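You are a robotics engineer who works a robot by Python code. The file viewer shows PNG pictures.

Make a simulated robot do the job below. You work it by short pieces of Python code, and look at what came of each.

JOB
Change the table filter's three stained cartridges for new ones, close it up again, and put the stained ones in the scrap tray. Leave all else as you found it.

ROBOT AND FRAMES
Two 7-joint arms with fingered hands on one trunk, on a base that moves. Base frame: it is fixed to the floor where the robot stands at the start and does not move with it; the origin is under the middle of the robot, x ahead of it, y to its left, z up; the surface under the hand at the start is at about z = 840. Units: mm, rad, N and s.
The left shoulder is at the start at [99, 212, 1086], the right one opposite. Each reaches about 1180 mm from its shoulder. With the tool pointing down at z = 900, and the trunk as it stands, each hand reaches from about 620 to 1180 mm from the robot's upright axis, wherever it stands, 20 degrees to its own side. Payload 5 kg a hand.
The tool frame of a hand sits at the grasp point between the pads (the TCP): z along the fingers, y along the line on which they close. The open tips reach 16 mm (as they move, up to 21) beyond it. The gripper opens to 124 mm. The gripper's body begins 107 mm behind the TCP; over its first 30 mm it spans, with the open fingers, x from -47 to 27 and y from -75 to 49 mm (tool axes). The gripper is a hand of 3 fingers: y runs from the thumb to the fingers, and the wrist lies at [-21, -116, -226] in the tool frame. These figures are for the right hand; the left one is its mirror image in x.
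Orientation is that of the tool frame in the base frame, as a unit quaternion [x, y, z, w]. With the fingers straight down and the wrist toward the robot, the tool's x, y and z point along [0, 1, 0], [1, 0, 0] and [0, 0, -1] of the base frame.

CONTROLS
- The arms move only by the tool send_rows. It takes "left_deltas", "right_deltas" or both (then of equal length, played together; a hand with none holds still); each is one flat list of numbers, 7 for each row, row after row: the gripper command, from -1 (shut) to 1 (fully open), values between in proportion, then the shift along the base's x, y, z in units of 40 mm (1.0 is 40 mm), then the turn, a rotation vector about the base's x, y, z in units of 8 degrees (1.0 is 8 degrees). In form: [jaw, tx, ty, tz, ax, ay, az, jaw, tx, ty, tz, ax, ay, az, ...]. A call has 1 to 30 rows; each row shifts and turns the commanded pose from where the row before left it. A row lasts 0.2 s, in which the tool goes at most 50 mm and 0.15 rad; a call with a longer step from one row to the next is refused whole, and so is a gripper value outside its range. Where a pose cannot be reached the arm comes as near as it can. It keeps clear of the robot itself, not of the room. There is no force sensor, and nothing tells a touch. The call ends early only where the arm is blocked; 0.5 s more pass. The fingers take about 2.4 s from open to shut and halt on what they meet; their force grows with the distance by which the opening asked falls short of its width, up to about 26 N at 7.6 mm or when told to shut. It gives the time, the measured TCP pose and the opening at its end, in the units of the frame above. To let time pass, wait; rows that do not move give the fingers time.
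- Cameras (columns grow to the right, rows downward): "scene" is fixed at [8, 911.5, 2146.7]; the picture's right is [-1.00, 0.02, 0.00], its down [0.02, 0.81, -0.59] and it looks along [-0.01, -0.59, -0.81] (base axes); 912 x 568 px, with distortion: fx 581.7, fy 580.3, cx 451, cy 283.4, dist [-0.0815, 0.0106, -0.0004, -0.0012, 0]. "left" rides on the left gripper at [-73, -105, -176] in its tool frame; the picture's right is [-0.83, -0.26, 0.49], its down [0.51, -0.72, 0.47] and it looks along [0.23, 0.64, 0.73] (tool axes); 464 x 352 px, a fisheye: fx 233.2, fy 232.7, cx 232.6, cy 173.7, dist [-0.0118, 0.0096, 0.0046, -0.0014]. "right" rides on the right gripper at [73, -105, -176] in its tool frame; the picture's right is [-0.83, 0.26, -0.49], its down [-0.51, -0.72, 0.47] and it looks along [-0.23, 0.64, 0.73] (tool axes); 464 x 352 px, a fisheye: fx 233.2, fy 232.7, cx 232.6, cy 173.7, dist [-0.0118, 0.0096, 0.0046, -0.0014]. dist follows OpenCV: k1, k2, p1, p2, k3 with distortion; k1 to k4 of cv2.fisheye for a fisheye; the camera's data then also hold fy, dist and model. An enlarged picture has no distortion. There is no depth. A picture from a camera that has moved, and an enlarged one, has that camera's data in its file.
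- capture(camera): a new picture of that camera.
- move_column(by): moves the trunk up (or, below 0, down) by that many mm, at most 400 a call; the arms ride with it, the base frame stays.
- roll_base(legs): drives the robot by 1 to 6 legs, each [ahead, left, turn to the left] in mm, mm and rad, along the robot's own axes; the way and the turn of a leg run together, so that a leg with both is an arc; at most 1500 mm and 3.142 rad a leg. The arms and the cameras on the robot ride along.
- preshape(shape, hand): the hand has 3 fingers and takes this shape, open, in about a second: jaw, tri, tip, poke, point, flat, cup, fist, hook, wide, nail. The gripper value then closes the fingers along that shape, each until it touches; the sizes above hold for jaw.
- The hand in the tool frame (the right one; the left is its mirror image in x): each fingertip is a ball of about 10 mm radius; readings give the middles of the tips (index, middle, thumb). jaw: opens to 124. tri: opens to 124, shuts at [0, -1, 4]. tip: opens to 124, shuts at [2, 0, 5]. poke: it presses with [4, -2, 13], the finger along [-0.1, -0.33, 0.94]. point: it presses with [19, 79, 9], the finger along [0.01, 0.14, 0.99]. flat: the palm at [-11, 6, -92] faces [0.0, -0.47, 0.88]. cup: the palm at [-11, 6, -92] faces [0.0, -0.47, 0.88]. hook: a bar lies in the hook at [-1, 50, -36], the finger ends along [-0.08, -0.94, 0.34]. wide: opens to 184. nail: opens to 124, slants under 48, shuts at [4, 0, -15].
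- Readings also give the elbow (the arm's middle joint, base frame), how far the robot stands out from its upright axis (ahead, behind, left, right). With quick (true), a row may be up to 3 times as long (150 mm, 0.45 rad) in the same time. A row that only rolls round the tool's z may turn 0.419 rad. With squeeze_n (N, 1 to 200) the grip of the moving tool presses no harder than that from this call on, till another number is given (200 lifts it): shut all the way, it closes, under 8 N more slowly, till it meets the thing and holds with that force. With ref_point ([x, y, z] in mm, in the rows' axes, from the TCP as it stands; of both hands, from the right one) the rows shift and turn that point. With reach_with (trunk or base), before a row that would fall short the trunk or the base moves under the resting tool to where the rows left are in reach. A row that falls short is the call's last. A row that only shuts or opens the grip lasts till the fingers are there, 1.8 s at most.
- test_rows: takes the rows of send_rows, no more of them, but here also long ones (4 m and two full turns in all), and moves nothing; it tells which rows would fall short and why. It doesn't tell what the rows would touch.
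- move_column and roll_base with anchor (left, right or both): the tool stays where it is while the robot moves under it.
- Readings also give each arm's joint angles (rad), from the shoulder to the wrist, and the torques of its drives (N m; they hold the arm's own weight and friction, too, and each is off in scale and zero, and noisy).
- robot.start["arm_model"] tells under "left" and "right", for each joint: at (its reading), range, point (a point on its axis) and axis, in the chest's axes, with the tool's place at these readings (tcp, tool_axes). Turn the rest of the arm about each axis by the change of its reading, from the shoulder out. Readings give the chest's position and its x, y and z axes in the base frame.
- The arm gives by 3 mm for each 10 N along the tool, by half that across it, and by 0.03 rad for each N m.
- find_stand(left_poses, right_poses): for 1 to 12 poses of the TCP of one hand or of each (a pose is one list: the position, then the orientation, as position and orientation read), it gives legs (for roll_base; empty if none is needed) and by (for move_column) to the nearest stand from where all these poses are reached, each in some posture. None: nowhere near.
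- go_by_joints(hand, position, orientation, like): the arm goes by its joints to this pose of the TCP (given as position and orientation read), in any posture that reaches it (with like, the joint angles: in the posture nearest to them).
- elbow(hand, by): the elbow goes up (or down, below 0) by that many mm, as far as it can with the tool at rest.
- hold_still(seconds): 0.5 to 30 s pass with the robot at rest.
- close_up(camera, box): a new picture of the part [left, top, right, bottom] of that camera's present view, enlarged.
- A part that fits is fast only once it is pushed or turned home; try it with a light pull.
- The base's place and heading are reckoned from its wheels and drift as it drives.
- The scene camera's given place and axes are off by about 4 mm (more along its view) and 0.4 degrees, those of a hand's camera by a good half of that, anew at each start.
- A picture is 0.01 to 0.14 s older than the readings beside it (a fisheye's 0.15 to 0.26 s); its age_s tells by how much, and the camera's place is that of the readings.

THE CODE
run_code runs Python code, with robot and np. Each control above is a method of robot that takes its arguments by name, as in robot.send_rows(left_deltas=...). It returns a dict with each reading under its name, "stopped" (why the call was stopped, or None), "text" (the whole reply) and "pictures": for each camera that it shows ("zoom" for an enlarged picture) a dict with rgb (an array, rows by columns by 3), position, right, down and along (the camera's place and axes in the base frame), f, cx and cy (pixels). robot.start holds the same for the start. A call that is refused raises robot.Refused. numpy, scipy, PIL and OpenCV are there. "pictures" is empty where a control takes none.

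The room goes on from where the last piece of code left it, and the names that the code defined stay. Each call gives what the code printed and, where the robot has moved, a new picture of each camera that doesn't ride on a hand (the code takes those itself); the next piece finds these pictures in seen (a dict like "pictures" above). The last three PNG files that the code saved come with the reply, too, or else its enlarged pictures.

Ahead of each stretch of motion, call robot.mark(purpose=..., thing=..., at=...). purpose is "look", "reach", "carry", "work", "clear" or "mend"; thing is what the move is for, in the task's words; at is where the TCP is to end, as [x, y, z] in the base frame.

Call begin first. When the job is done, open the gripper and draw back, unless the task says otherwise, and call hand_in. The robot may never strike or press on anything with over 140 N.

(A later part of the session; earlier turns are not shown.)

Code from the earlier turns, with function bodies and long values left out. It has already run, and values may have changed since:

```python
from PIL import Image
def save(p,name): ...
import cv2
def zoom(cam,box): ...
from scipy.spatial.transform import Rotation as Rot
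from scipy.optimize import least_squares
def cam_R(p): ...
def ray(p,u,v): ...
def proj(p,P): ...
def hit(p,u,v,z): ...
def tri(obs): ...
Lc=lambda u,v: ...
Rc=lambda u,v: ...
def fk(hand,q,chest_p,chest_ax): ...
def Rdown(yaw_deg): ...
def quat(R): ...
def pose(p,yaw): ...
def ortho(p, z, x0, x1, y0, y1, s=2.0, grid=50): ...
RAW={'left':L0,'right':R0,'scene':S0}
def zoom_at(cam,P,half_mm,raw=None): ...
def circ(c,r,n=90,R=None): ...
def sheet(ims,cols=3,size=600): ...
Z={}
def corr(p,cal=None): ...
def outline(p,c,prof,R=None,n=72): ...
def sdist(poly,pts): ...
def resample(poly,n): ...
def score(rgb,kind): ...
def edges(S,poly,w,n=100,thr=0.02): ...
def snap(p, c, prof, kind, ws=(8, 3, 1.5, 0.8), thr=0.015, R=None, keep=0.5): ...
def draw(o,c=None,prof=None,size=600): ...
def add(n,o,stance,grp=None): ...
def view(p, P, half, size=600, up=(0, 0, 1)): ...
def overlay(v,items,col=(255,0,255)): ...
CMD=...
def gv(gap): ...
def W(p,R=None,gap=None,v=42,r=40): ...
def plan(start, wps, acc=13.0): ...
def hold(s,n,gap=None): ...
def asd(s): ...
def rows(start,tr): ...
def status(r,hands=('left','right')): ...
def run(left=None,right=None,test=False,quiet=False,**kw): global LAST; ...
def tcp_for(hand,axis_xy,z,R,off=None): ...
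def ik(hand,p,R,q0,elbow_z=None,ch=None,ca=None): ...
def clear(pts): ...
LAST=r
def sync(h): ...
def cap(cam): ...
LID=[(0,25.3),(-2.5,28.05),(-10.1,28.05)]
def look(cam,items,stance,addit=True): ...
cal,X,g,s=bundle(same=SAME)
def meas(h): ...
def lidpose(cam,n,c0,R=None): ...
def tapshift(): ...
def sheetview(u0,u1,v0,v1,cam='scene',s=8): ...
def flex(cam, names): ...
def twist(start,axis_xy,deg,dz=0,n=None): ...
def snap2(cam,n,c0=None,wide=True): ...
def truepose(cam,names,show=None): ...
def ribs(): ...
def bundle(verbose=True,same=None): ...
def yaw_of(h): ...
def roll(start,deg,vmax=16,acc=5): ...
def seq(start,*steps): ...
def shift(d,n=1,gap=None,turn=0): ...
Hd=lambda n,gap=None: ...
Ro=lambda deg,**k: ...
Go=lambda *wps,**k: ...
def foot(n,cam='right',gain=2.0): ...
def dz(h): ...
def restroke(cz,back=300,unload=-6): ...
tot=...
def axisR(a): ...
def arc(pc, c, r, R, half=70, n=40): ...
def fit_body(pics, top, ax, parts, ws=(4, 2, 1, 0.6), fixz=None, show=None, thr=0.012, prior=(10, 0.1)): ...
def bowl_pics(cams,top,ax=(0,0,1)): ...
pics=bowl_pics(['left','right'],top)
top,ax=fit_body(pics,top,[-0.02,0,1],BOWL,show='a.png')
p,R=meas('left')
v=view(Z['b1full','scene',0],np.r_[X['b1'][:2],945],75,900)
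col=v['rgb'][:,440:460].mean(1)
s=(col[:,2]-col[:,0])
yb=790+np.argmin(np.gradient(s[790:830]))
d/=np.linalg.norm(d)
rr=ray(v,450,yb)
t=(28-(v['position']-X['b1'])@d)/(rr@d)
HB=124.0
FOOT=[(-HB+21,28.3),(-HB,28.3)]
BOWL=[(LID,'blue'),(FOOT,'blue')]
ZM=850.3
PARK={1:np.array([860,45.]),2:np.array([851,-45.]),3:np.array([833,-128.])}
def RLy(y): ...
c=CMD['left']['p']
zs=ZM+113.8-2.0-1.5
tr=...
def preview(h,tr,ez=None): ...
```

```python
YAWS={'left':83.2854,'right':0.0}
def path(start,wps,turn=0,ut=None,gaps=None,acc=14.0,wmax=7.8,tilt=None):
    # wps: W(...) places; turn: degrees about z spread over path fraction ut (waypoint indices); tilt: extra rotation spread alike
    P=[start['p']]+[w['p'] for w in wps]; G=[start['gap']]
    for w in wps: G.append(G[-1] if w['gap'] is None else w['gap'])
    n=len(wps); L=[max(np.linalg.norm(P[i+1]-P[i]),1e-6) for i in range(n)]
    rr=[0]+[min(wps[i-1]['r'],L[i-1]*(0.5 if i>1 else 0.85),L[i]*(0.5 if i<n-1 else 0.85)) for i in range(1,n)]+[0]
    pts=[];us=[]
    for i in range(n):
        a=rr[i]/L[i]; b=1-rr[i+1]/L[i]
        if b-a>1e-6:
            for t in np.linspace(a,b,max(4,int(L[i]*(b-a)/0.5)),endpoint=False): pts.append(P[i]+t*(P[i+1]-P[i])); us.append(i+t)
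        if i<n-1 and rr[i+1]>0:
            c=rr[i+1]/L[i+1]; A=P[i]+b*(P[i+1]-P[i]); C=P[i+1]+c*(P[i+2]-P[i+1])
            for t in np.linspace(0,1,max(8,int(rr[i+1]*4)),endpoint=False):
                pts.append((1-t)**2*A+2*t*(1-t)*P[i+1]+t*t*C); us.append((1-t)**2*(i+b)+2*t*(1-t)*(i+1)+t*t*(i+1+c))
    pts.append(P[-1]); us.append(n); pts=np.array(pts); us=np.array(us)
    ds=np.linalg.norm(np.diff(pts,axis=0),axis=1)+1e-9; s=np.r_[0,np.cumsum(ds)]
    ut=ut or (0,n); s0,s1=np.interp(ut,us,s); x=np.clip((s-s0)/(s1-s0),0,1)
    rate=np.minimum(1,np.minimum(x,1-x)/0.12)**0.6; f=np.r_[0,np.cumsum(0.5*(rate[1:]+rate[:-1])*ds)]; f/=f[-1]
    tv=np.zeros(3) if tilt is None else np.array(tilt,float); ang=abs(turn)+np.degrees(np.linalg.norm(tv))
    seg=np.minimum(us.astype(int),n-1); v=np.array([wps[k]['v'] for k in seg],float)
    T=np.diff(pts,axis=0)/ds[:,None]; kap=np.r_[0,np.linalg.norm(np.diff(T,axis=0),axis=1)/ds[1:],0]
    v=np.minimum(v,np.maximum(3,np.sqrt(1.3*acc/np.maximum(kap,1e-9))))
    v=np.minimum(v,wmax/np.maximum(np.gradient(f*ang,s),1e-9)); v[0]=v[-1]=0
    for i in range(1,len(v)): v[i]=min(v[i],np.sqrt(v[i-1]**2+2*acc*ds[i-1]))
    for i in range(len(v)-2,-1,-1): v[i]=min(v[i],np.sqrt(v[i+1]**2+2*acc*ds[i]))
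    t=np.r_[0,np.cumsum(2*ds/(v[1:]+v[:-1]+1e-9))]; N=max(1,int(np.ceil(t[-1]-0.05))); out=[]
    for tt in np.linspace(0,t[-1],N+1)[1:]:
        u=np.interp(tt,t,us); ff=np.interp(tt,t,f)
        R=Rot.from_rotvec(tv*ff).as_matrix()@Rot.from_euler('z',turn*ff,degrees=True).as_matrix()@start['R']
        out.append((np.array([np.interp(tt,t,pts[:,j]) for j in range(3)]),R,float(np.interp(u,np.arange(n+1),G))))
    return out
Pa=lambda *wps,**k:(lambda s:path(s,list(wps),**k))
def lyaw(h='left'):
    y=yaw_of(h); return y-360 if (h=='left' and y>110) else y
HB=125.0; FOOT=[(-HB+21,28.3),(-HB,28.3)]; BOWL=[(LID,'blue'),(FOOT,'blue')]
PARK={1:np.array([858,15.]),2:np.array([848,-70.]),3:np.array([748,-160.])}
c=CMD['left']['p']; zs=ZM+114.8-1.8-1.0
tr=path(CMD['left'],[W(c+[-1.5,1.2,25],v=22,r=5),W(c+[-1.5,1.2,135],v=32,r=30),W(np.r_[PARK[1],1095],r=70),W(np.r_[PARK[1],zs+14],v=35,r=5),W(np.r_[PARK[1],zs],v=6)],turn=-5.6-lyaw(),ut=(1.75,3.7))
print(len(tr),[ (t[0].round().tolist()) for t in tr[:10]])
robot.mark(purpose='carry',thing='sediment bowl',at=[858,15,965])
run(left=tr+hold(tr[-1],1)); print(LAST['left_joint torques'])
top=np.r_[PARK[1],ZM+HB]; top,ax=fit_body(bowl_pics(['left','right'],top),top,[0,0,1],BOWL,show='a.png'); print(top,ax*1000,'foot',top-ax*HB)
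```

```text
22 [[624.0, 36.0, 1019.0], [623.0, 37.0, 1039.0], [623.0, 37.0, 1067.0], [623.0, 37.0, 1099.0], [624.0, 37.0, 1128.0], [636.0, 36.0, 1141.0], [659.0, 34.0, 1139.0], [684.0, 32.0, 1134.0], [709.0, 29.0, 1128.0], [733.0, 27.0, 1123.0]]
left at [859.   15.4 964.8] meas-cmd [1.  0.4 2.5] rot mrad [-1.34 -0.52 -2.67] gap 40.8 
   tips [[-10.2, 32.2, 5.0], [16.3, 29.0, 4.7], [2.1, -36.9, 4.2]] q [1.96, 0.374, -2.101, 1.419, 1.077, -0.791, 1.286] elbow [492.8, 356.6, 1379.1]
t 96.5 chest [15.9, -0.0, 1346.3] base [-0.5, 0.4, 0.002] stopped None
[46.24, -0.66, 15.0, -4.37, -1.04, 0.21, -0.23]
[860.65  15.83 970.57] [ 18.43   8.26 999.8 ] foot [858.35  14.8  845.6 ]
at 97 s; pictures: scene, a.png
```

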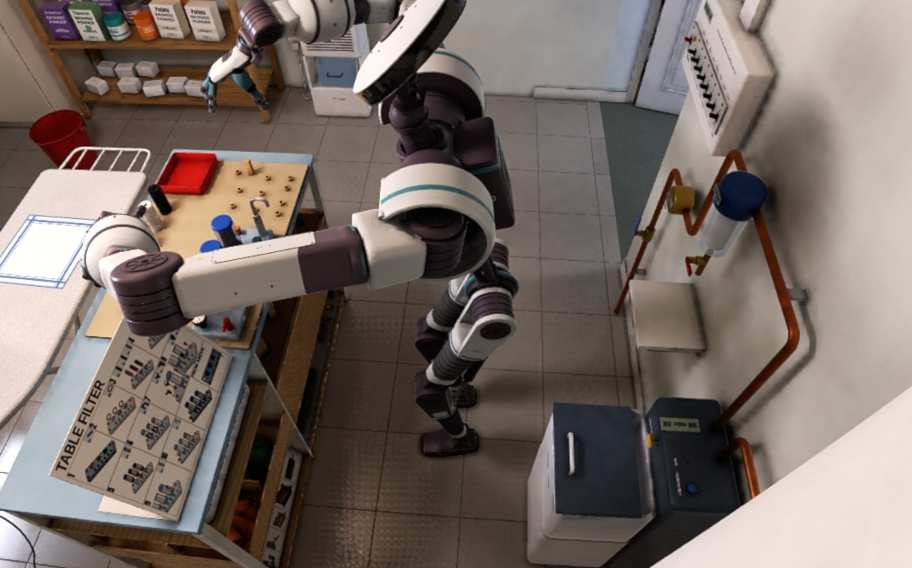

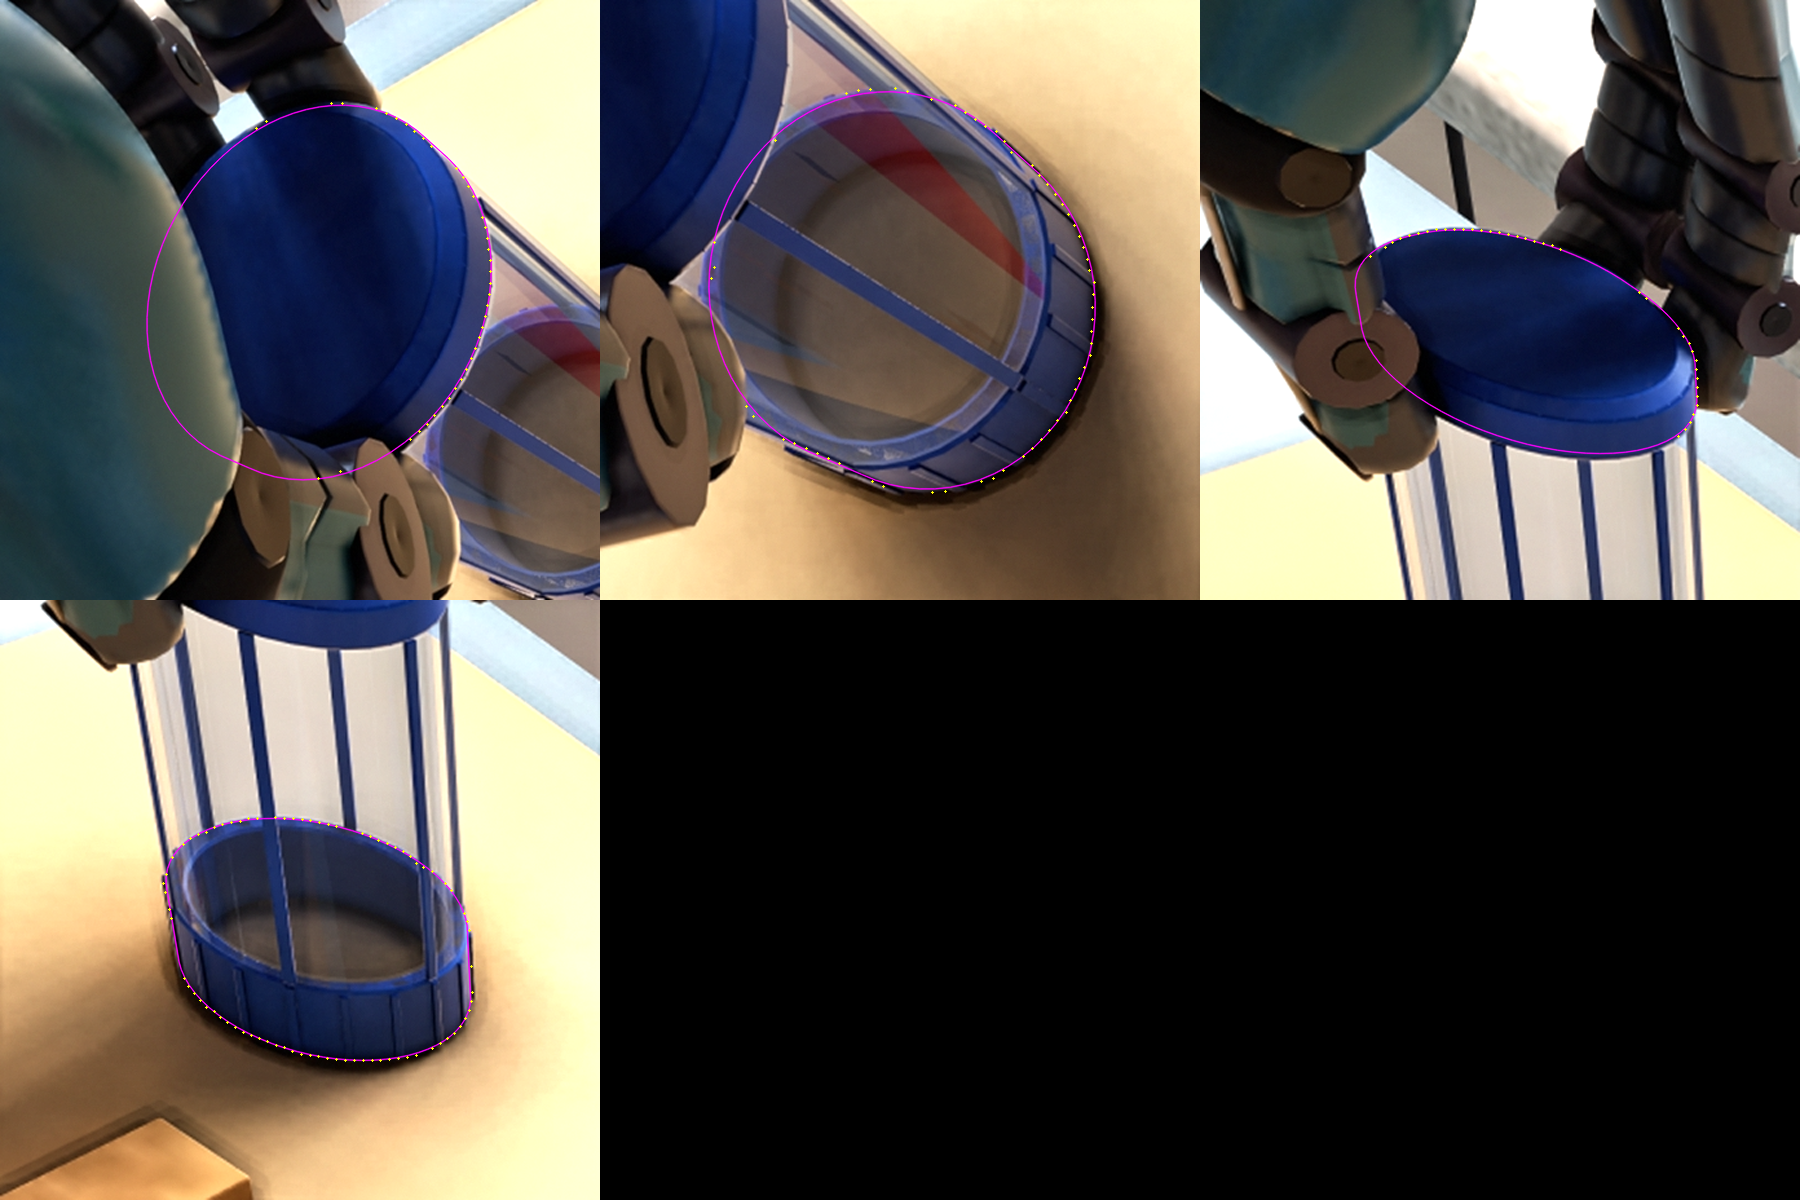

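```python
print(LAST['right_position'],LAST['right_orientation'])
look('right',['g','w','b2m','b3m','s1'],5,False)
top0=np.r_[PARK[1],ZM+HB]
for cams in (['left'],['right']):
    top,ax=fit_body(bowl_pics(cams,top0),top0,[0,0,1],BOWL,show=cams[0]+'.png'); print(cams,top,ax*1000,'foot',top-ax*HB)
a=zoom_at('right',np.r_[PARK[1],858],42,corr(RAW['right'])); v=view(a,np.r_[PARK[1],858],45,900)
Image.fromarray(overlay(v,[circ(np.r_[859,15,850.3],28.3),circ(np.r_[859,15,871.3],28.3)])).save('a.png')
```

```text
[564.6, -402.5, 1185.4] [0.707, 0.707, 0.0, 0.0]
g right lateral [-1.31  0.14 -1.33] range 2.7 92 0.15
w right lateral [-1.37  0.26 -1.37] range -1.9 99 0.08
b2m right lateral [-0.21 -0.41 -0.41] range 0.1 99 0.12
b3m right lateral [-0.64 -0.22 -0.38] range 2.4 93 0.07
s1 right lateral [-0.86  0.41 -0.37] range -64.9 100 0.12
['left'] [857.66  15.08 975.76] [  7.3    4.18 999.96] foot [856.74  14.56 850.76]
['right'] [856.64  12.77 973.75] [  5.16   1.47 999.99] foot [855.99  12.59 848.75]
at 97 s; pictures: left.png, right.png, a.png
```

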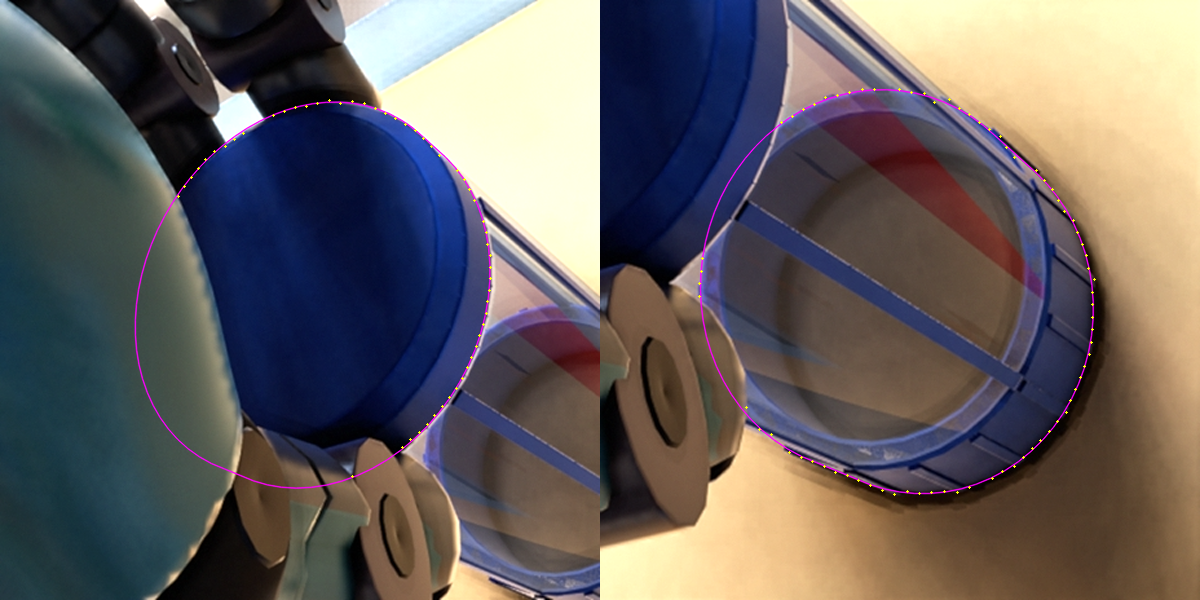

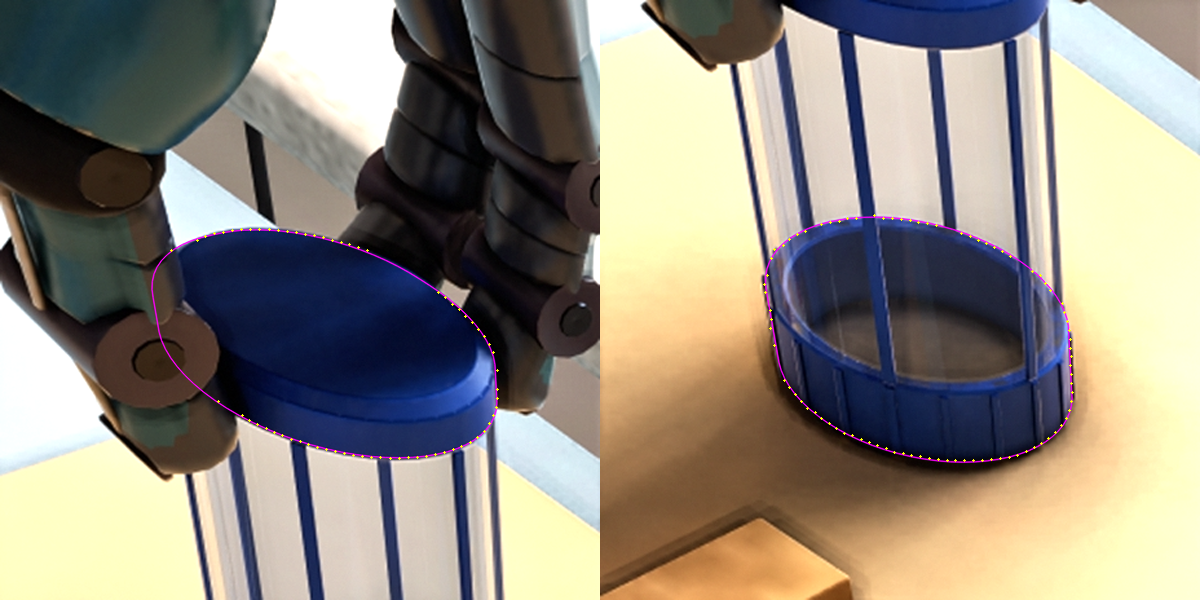

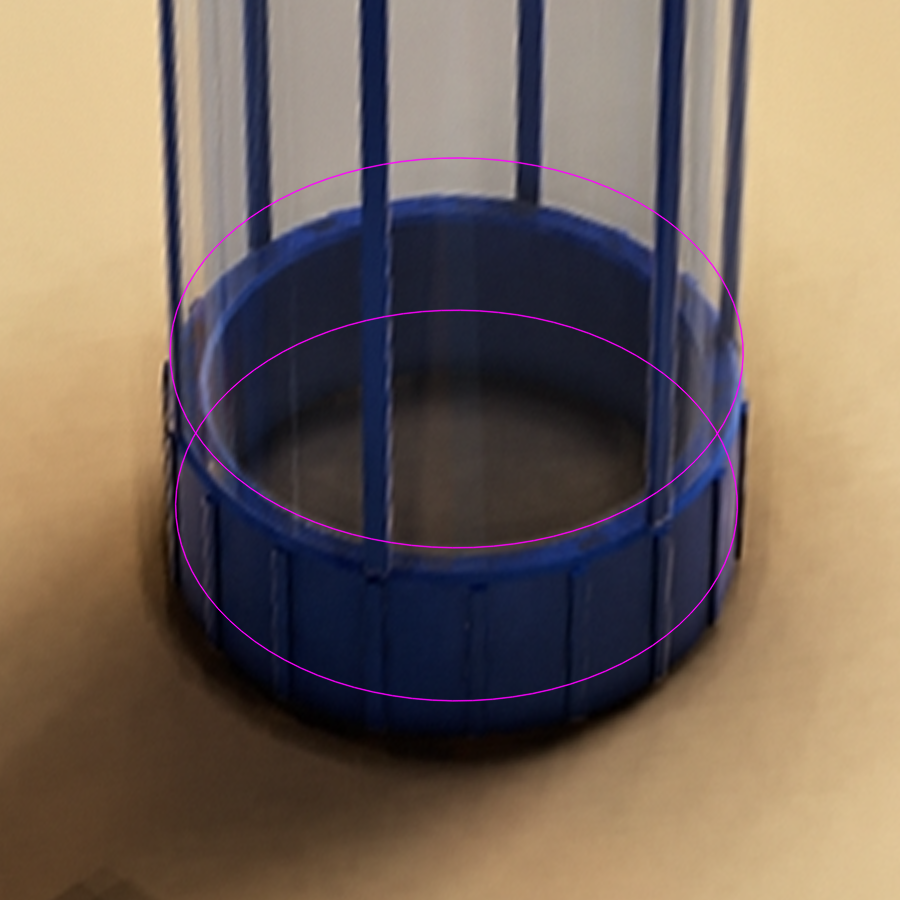

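```python
robot.mark(purpose='clear',thing='sediment bowl',at=[858,15,1010])
run(left=seq(CMD['left'],shift([0,0,-1],1),Hd(1,64)),quiet=True)
BL=np.array([0.3,0.6,2.0])
c=np.r_[X['b2m'][:2],995]-BL
robot.mark(purpose='reach',thing='carbon bowl',at=[616,-53,995])
p0=CMD['left']['p']
tr=path(CMD['left'],[W(p0+[0,0,85],gap=70,r=50),W(c+[0,0,62],gap=68,r=32),W(c,gap=61,v=20)],turn=-209-lyaw(),ut=(0.2,2.9))
preview('left',tr); print(len(tr),[t[0].round().tolist() for t in tr[-8:]])
run(left=tr+hold(tr[-1],1))
cap('left'); o,ds=look('left',['b2m','b3m'],6,False); tapshift()
save(dict(rgb=cv2.resize(RAW['left']['rgb'],None,fx=2,fy=2,interpolation=cv2.INTER_CUBIC)),'c.png')
z=zoom_at('left',np.r_[X['b1m'][:2],945],85,corr(RAW['left'])); Z['st1_left']=z; save(view(z,np.r_[X['b1m'][:2],945],75,900),'a.png')
```

```text
forearm to sheet, least 134.0 end q [ 1.74  0.18 -1.69  1.36  1.92 -1.92 -2.42] elbow [ 509.  262. 1289.]
30 [[652.0, -43.0, 1054.0], [641.0, -46.0, 1054.0], [630.0, -50.0, 1051.0], [621.0, -52.0, 1044.0], [617.0, -53.0, 1033.0], [616.0, -54.0, 1018.0], [616.0, -54.0, 1000.0], [616.0, -54.0, 993.0]]
left at [616.2 -54.2 995.6] meas-cmd [ 0.58 -0.61  2.6 ] rot mrad [ 0.09 -0.9  -1.3 ] gap 60.3 
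   tips [[-8.7, 40.1, 5.0], [16.6, 40.7, 5.0], [0.0, -40.9, 4.3]] q [1.803, 0.169, -1.782, 1.356, 1.986, -1.855, -2.447] elbow [510.2, 259.0, 1316.7]
t 105.1 chest [16.2, -1.6, 1346.3] base [-0.5, 0.4, 0.002] stopped None
b2m left lateral [ 0.52 -0.29 -0.38] range -1.6 56 0.1
b3m left lateral [ 0.32 -0.28 -0.08] range -3.5 68 0.14
{'tap': (-2.58, 3.28, 0.98), 'corner': (7.03, 4.69, 0.67), 'sock': (0.0, 0.0, 1.0), 'sock2': (0.0, 0.0, 1.0)}
at 105 s; pictures: scene, c.png, a.png
```

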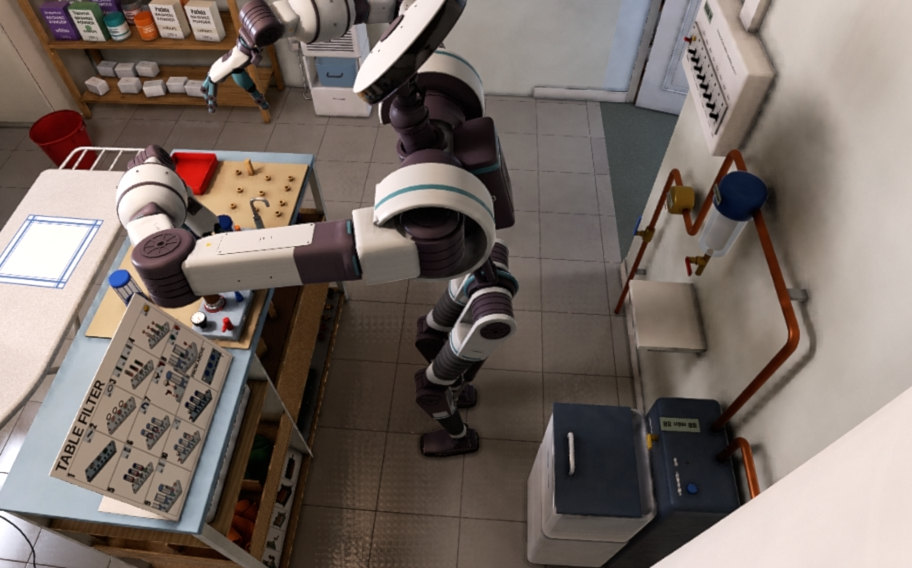

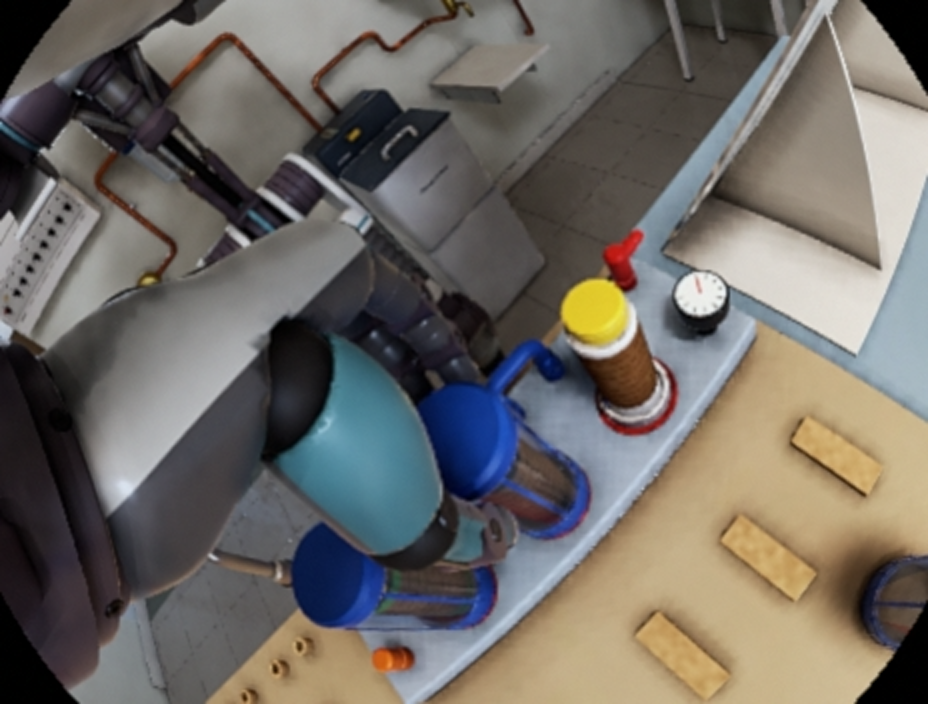

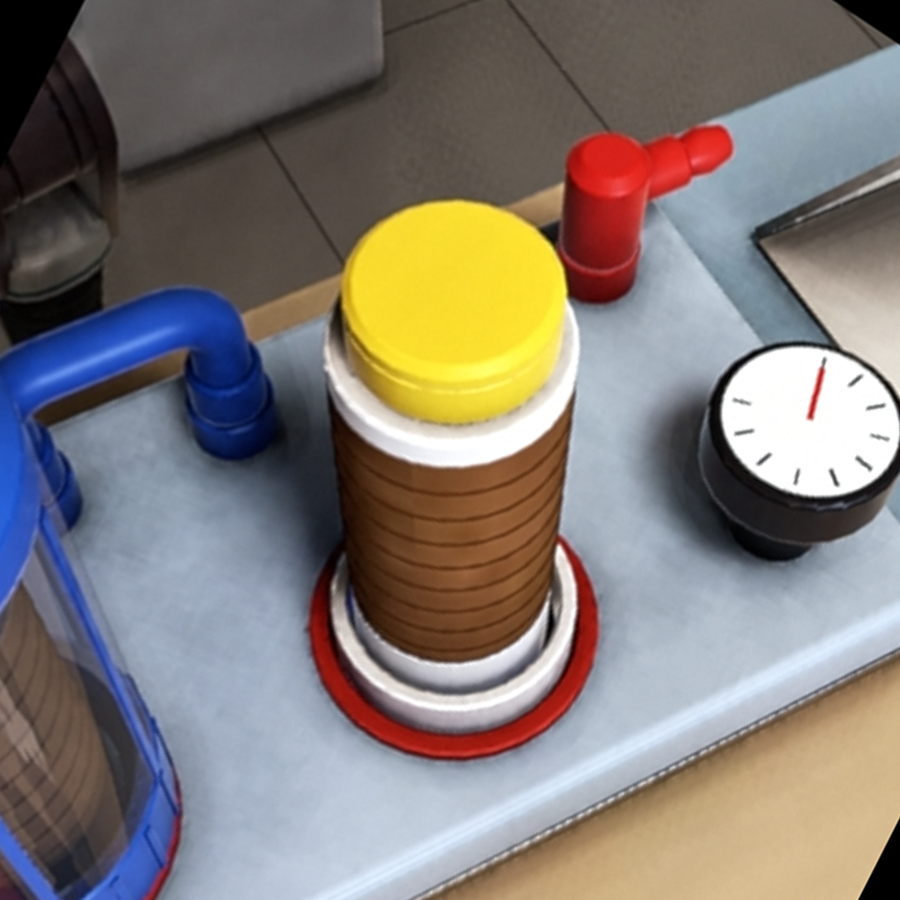

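```python
def work_stroke(deg,lift):
    sg=np.sign(deg)
    return [Hd(1,0),shift([0,0,lift/2],1,turn=4*sg),shift([0,0,lift/2],1,turn=8*sg),Ro(deg-12*sg,vmax=15,acc=9)]
def back_stroke(deg,dzz):
    sg=np.sign(deg)
    return [Hd(1,59),shift([0,0,dzz],1,turn=7*sg),Ro(deg-7*sg,vmax=20,acc=10)]
robot.mark(purpose='work',thing='carbon bowl',at=[616,-53,998])
run(left=seq(CMD['left'],shift([-0.2,0.7,0],1,gap=52),*work_stroke(292,3.0)),test=True)
run(left=seq(CMD['left'],shift([-0.2,0.7,0],1,gap=52),*work_stroke(292,3.0))); print(LAST['left_joint torques']); tapshift()
im1=foot('b2m')
run(left=seq(CMD['left'],*back_stroke(-292,-0.6)),quiet=True)
run(left=seq(CMD['left'],*work_stroke(292,3.0))); print(LAST['left_joint torques']); tapshift()
sheet([im1,foot('b2m'),foot('b2m','left',1.2)],3,600).save('a.png')
```

```text
24 rows: every row is in reach
left fingertips at the last pose, as now bent (base frame): [[630.0, -14.0, 993.0], [605.0, -11.0, 993.0], [611.0, -94.0, 994.0]]
left at [616.8 -52.8 998.7] meas-cmd [1.38 0.09 2.7 ] rot mrad [-0.12 -1.92  0.08] gap 44.7 
   tips [[-8.0, 33.8, 5.0], [16.3, 31.2, 3.5], [-1.4, -33.3, 3.6]] q [1.934, 0.143, -1.927, 1.665, 1.508, -1.854, 2.946] elbow [513.4, 246.2, 1375.0]
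t 111.0 chest [16.4, -0.4, 1345.7] base [-0.5, 0.4, 0.002] stopped None
[38.68, -0.87, 13.95, -0.32, -0.12, -1.01, -0.38]
{'tap': (-2.58, 3.28, 0.89), 'corner': (-7.03, -7.03, 0.4), 'sock': (0.0, 0.0, 1.0), 'sock2': (-7.03, -7.03, 0.06)}
left at [ 616.9  -53.  1001.9] meas-cmd [ 1.48 -0.11  3.5 ] rot mrad [ 3.51 -8.15  4.08] gap 42.3 
   tips [[-8.3, 33.5, 5.0], [15.7, 30.3, 5.3], [0.7, -35.6, 3.7]] q [1.937, 0.143, -1.929, 1.667, 1.511, -1.855, 2.953] elbow [512.1, 245.8, 1377.7]
t 123.4 chest [15.3, 0.1, 1346.8] base [-0.5, 0.4, 0.002] stopped None
[39.13, -1.52, 15.42, -1.41, -0.28, -0.84, -0.2]
{'tap': (-2.58, 3.05, 0.89), 'corner': (-7.03, -7.03, 0.32), 'sock': (0.0, 0.0, 1.0), 'sock2': (4.45, 7.03, 0.06)}
at 123 s; pictures: scene, a.png
```

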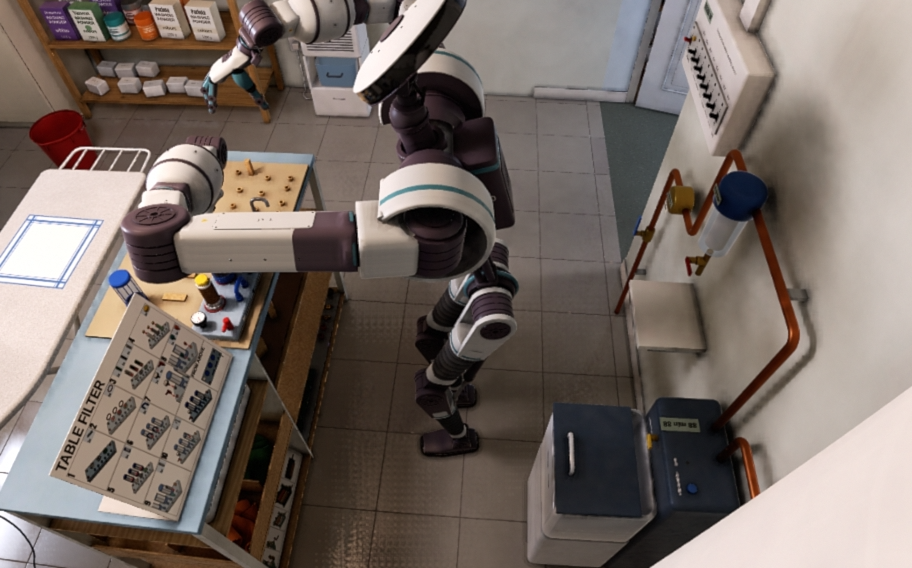

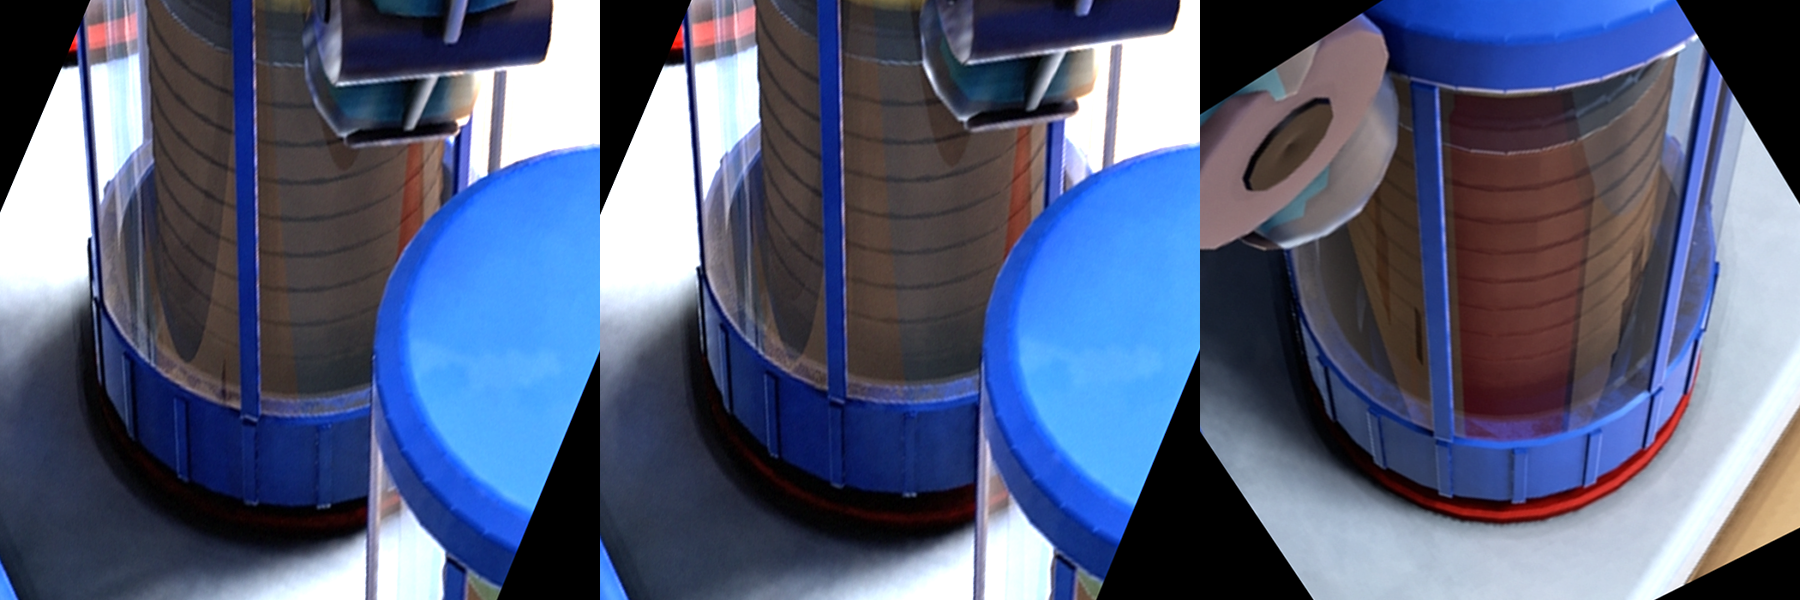

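```python
robot.mark(purpose='work',thing='carbon bowl',at=[616,-53,1008])
run(left=seq(CMD['left'],*back_stroke(-292,-0.6)),quiet=True)
run(left=seq(CMD['left'],*work_stroke(292,3.4)),quiet=True); print(dz('left'))
run(left=seq(CMD['left'],*back_stroke(-292,-1.5)),quiet=True); print(LAST['left_position'])
run(left=seq(CMD['left'],*work_stroke(234,9.0))); tot=876+234; print(tot,dz('left'),LAST['left_joint torques'])
while dz('left')<0.5 and tot<1165:
    run(left=seq(CMD['left'],Ro(29,vmax=14,acc=9)),quiet=True); tot+=29; print(tot,lyaw(),dz('left'),LAST['left_position'])
sheet([foot('b2m'),foot('b2m','left',1.2)],2,600).save('a.png')
```

```text
3.0
[615.0, -53.0, 1000.9]
left at [ 615.4  -51.7 1011.1] meas-cmd [-0.02  1.19  2.4 ] rot mrad [ 0.4   1.04 -4.37] gap 42.2 
   tips [[-8.6, 32.6, 4.6], [15.8, 30.0, 5.4], [0.4, -35.4, 4.2]] q [2.009, 0.312, -1.983, 1.991, 1.023, -1.536, 2.201] elbow [494.6, 330.0, 1405.4]
t 149.5 chest [16.3, -0.3, 1346.5] base [-0.5, 0.4, 0.002] stopped None
1110 2.3999999999999773 [37.77, 0.4, 14.99, -1.99, -1.38, -0.82, -0.25]
at 150 s; pictures: scene, a.png
```

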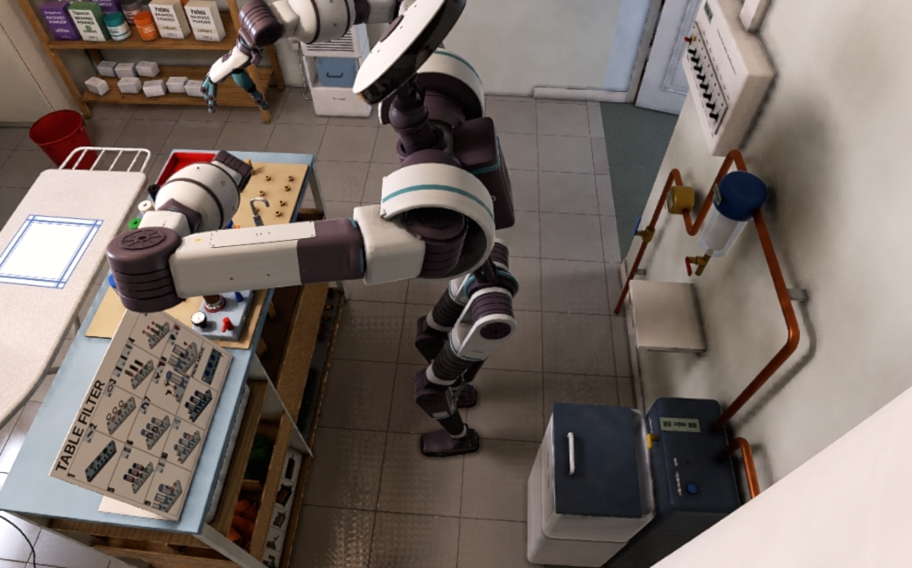

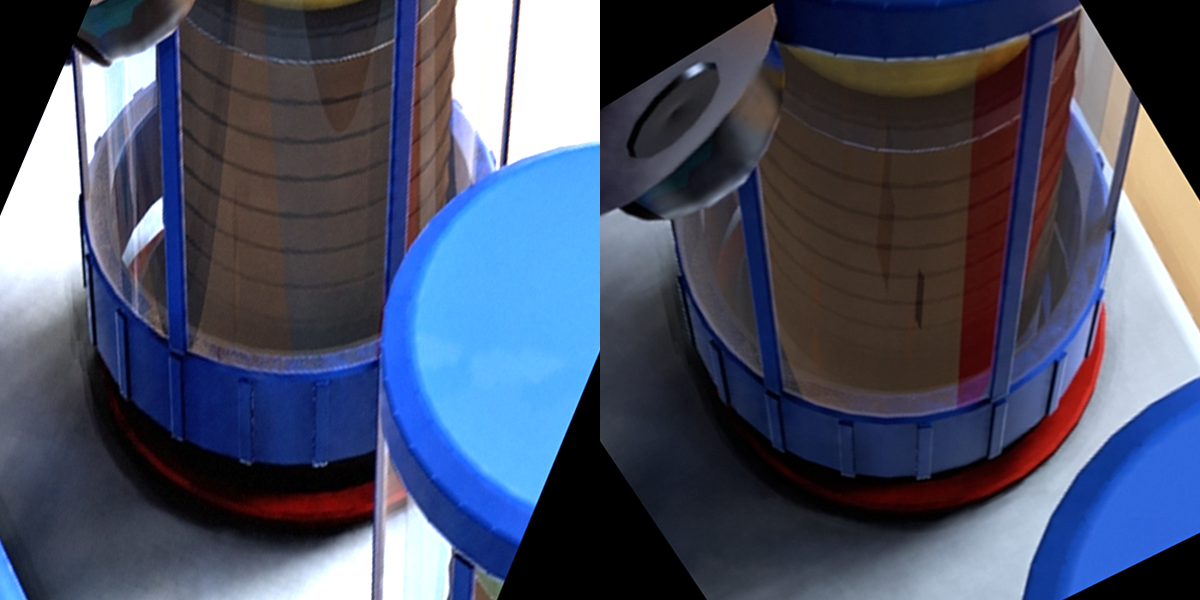

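```python
def bowl_in_hand(show='a.png',z0=-12):
    p,R=meas('left'); top0=p+R@[0,0,z0]
    top,ax=fit_body(bowl_pics(['left'],top0),top0,-R[:,2],BOWL,show=show)
    t,f=R.T@(top-p),R.T@(top-ax*HB-p); print('bowl top',top,'tilt',ax[:2]*1e3,'| tool frame top',t,'foot',f); return t,f
t,f=bowl_in_hand()
assert abs(f[0])<4 and abs(f[1])<4 and 105<f[2]<120
def carry_bowl(k,f,yaw1):
    c=CMD['left']['p']; off=CMD['left']['R']@np.r_[f[:2],0]; zs=ZM+f[2]-2.0-1.2; up=np.r_[c[:2]-0.6*off[:2],0]
    tr=path(CMD['left'],[W(up+[0,0,c[2]+25],v=22,r=5),W(up+[0,0,1033+f[2]],v=32,r=30),W(np.r_[PARK[k],1100],r=60),W(np.r_[PARK[k],zs+14],v=35,r=5),W(np.r_[PARK[k],zs],v=6)],turn=yaw1-lyaw(),ut=(1.75,3.7))
    preview('left',tr); return tr
tr=carry_bowl(2,f,-25)
robot.mark(purpose='carry',thing='carbon bowl',at=[848,-70,963])
run(left=tr+hold(tr[-1],1)); t,f=bowl_in_hand('b.png')
```

```text
bowl top [ 614.69  -53.66 1024.04] tilt [-1.74 -6.54] | tool frame top [ -1.47  -1.5  -12.93] foot [ -0.9   -0.61 112.06]
forearm to sheet, least 141.0 end q [ 1.84  0.32 -1.92  1.35  1.15 -0.74  0.86] elbow [ 499.  332. 1328.]
left at [847.6 -71.1 966.4] meas-cmd [-0.4  -1.1   7.24] rot mrad [-4.04 -4.04 -1.16] gap 42.9 
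   tips [[-10.0, 30.8, 5.0], [15.2, 31.8, 4.8], [0.4, -35.4, 4.2]] q [1.836, 0.326, -1.908, 1.349, 1.143, -0.74, 0.86] elbow [498.5, 332.8, 1329.7]
t 153.7 chest [13.3, -0.5, 1346.9] base [-0.6, 0.4, 0.002] stopped None
bowl top [848.39 -67.03 975.72] tilt [17.87 17.64] | tool frame top [ 4.   -0.98 -9.33] foot [  1.33  -2.49 115.63]
at 154 s; pictures: scene, a.png, b.png
```

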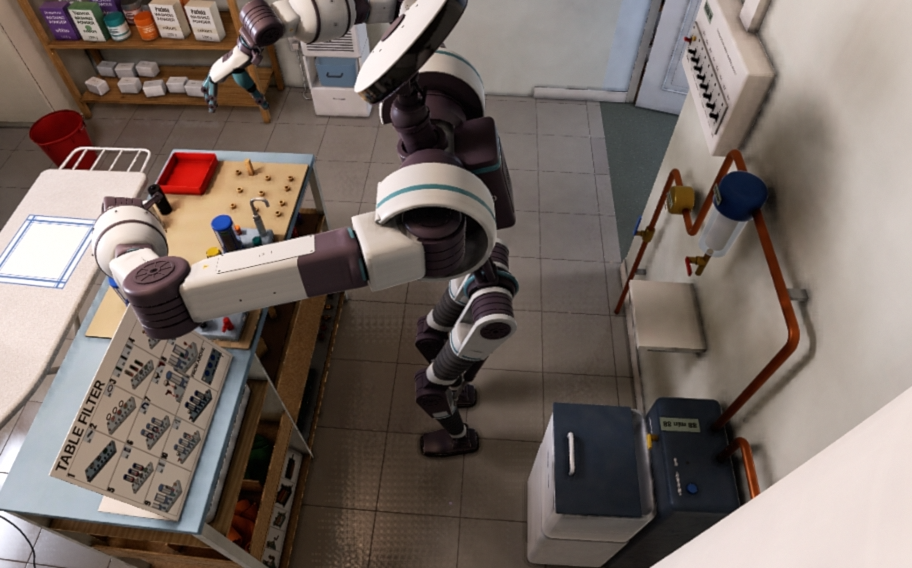

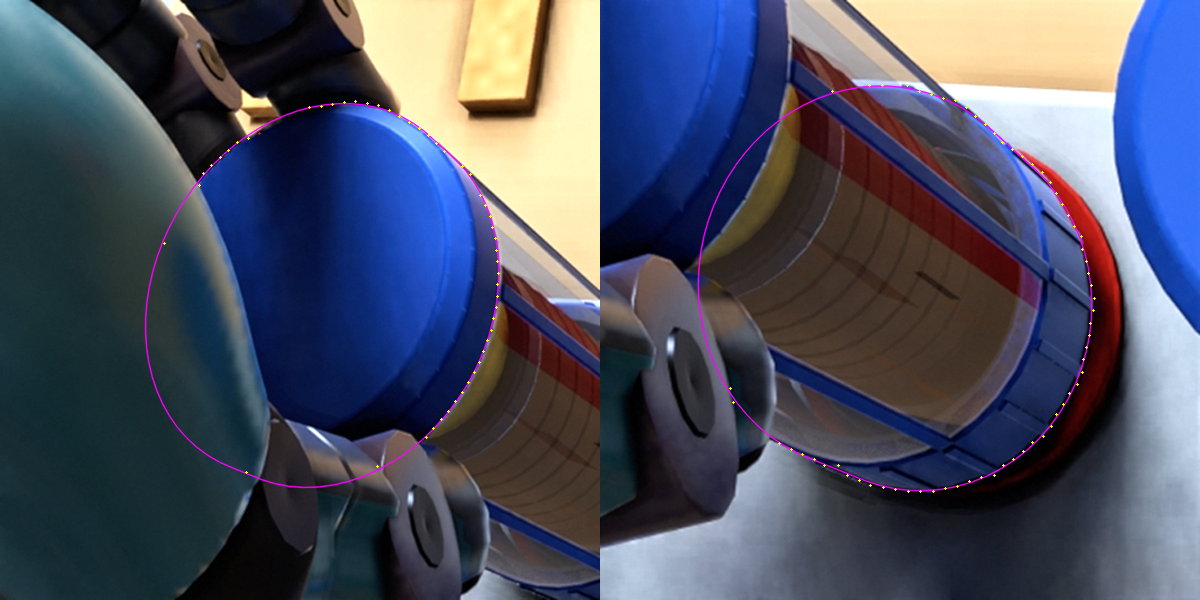

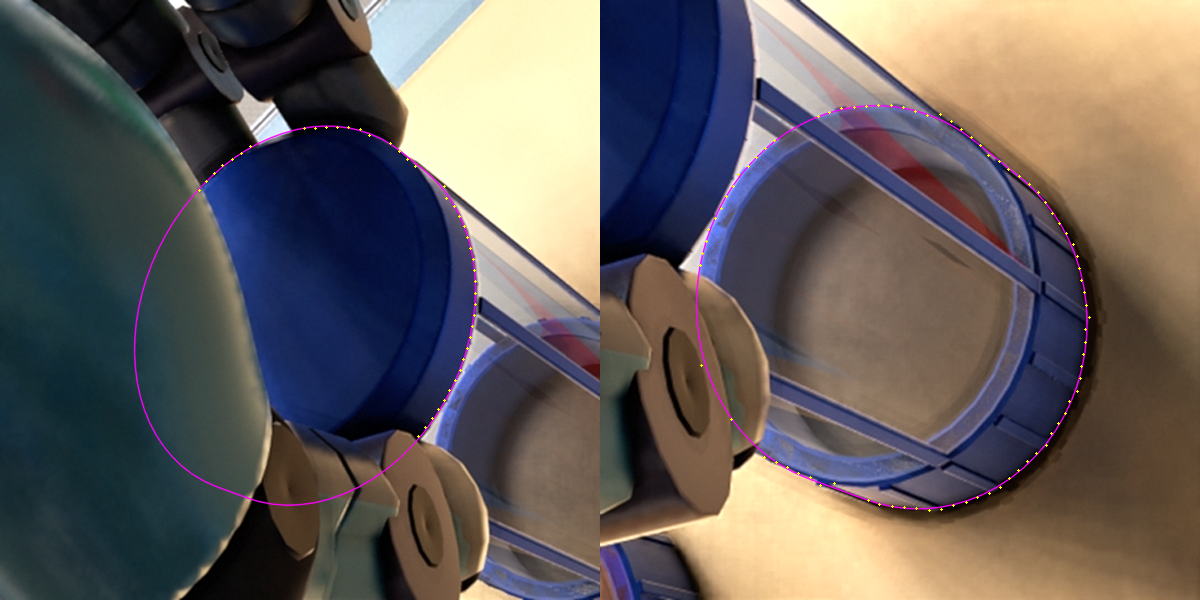

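```python
robot.mark(purpose='clear',thing='carbon bowl',at=[848,-70,1010])
run(left=seq(CMD['left'],shift([0,0,4.3],1),Hd(1,68)),quiet=True)
c=np.r_[X['b3m'][:2],993]-BL+[0.3,0.6,0]
p0=CMD['left']['p']
tr=path(CMD['left'],[W(p0+[0,0,85],gap=72,r=50),W(c+[0,0,64],gap=68,r=32),W(c,gap=61,v=20)],turn=-205-lyaw(),ut=(0.2,2.9))
preview('left',tr); r=run(left=tr,test=True); 
r2=run(left=tr+seq(asd(tr[-1]),Ro(285,vmax=15)),test=True)
assert 'every row' in r['text']
robot.mark(purpose='reach',thing='mineral bowl',at=[607,-142,993])
run(left=tr+hold(tr[-1],1))
cap('left'); o,ds=look('left',['b3m'],7,False); tapshift()
save(dict(rgb=cv2.resize(RAW['left']['rgb'],None,fx=2,fy=2,interpolation=cv2.INTER_CUBIC)),'c.png')
z=zoom_at('left',np.r_[X['b2m'][:2],945],85,corr(RAW['left'])); Z['st2_left']=z; save(view(z,np.r_[X['b2m'][:2],945],75,900),'a.png')
```

```text
forearm to sheet, least 148.0 end q [ 1.69  0.02 -1.62  1.2   1.9  -1.93 -2.32] elbow [ 508.  184. 1266.]
27 rows: every row is in reach
left fingertips at the last pose, as now bent (base frame): [[573.0, -116.0, 988.0], [562.0, -137.0, 988.0], [649.0, -161.0, 989.0]]
48 rows: every row is in reach
left fingertips at the last pose, as now bent (base frame): [[624.0, -102.0, 988.0], [600.0, -97.0, 988.0], [600.0, -187.0, 989.0]]
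left at [ 608.5 -141.6  993. ] meas-cmd [1.41 0.95 2.  ] rot mrad [ 6.19  0.66 -0.08] gap 60.7 
   tips [[-8.7, 40.2, 4.9], [15.6, 39.3, 5.3], [0.2, -41.3, 4.6]] q [1.744, 0.01, -1.712, 1.196, 1.983, -1.878, -2.347] elbow [510.5, 181.5, 1294.6]
t 161.3 chest [14.8, -0.8, 1346.9] base [-0.5, 0.4, 0.002] stopped None
b3m left lateral [ 1.3   1.32 -1.22] range 0.3 55 0.13
{'tap': (-2.34, 3.28, 0.95), 'corner': (-7.03, 5.16, 0.31), 'sock': (0.0, 0.0, 1.0), 'sock2': (-7.03, -7.03, 0.45)}
at 161 s; pictures: scene, c.png, a.png
```

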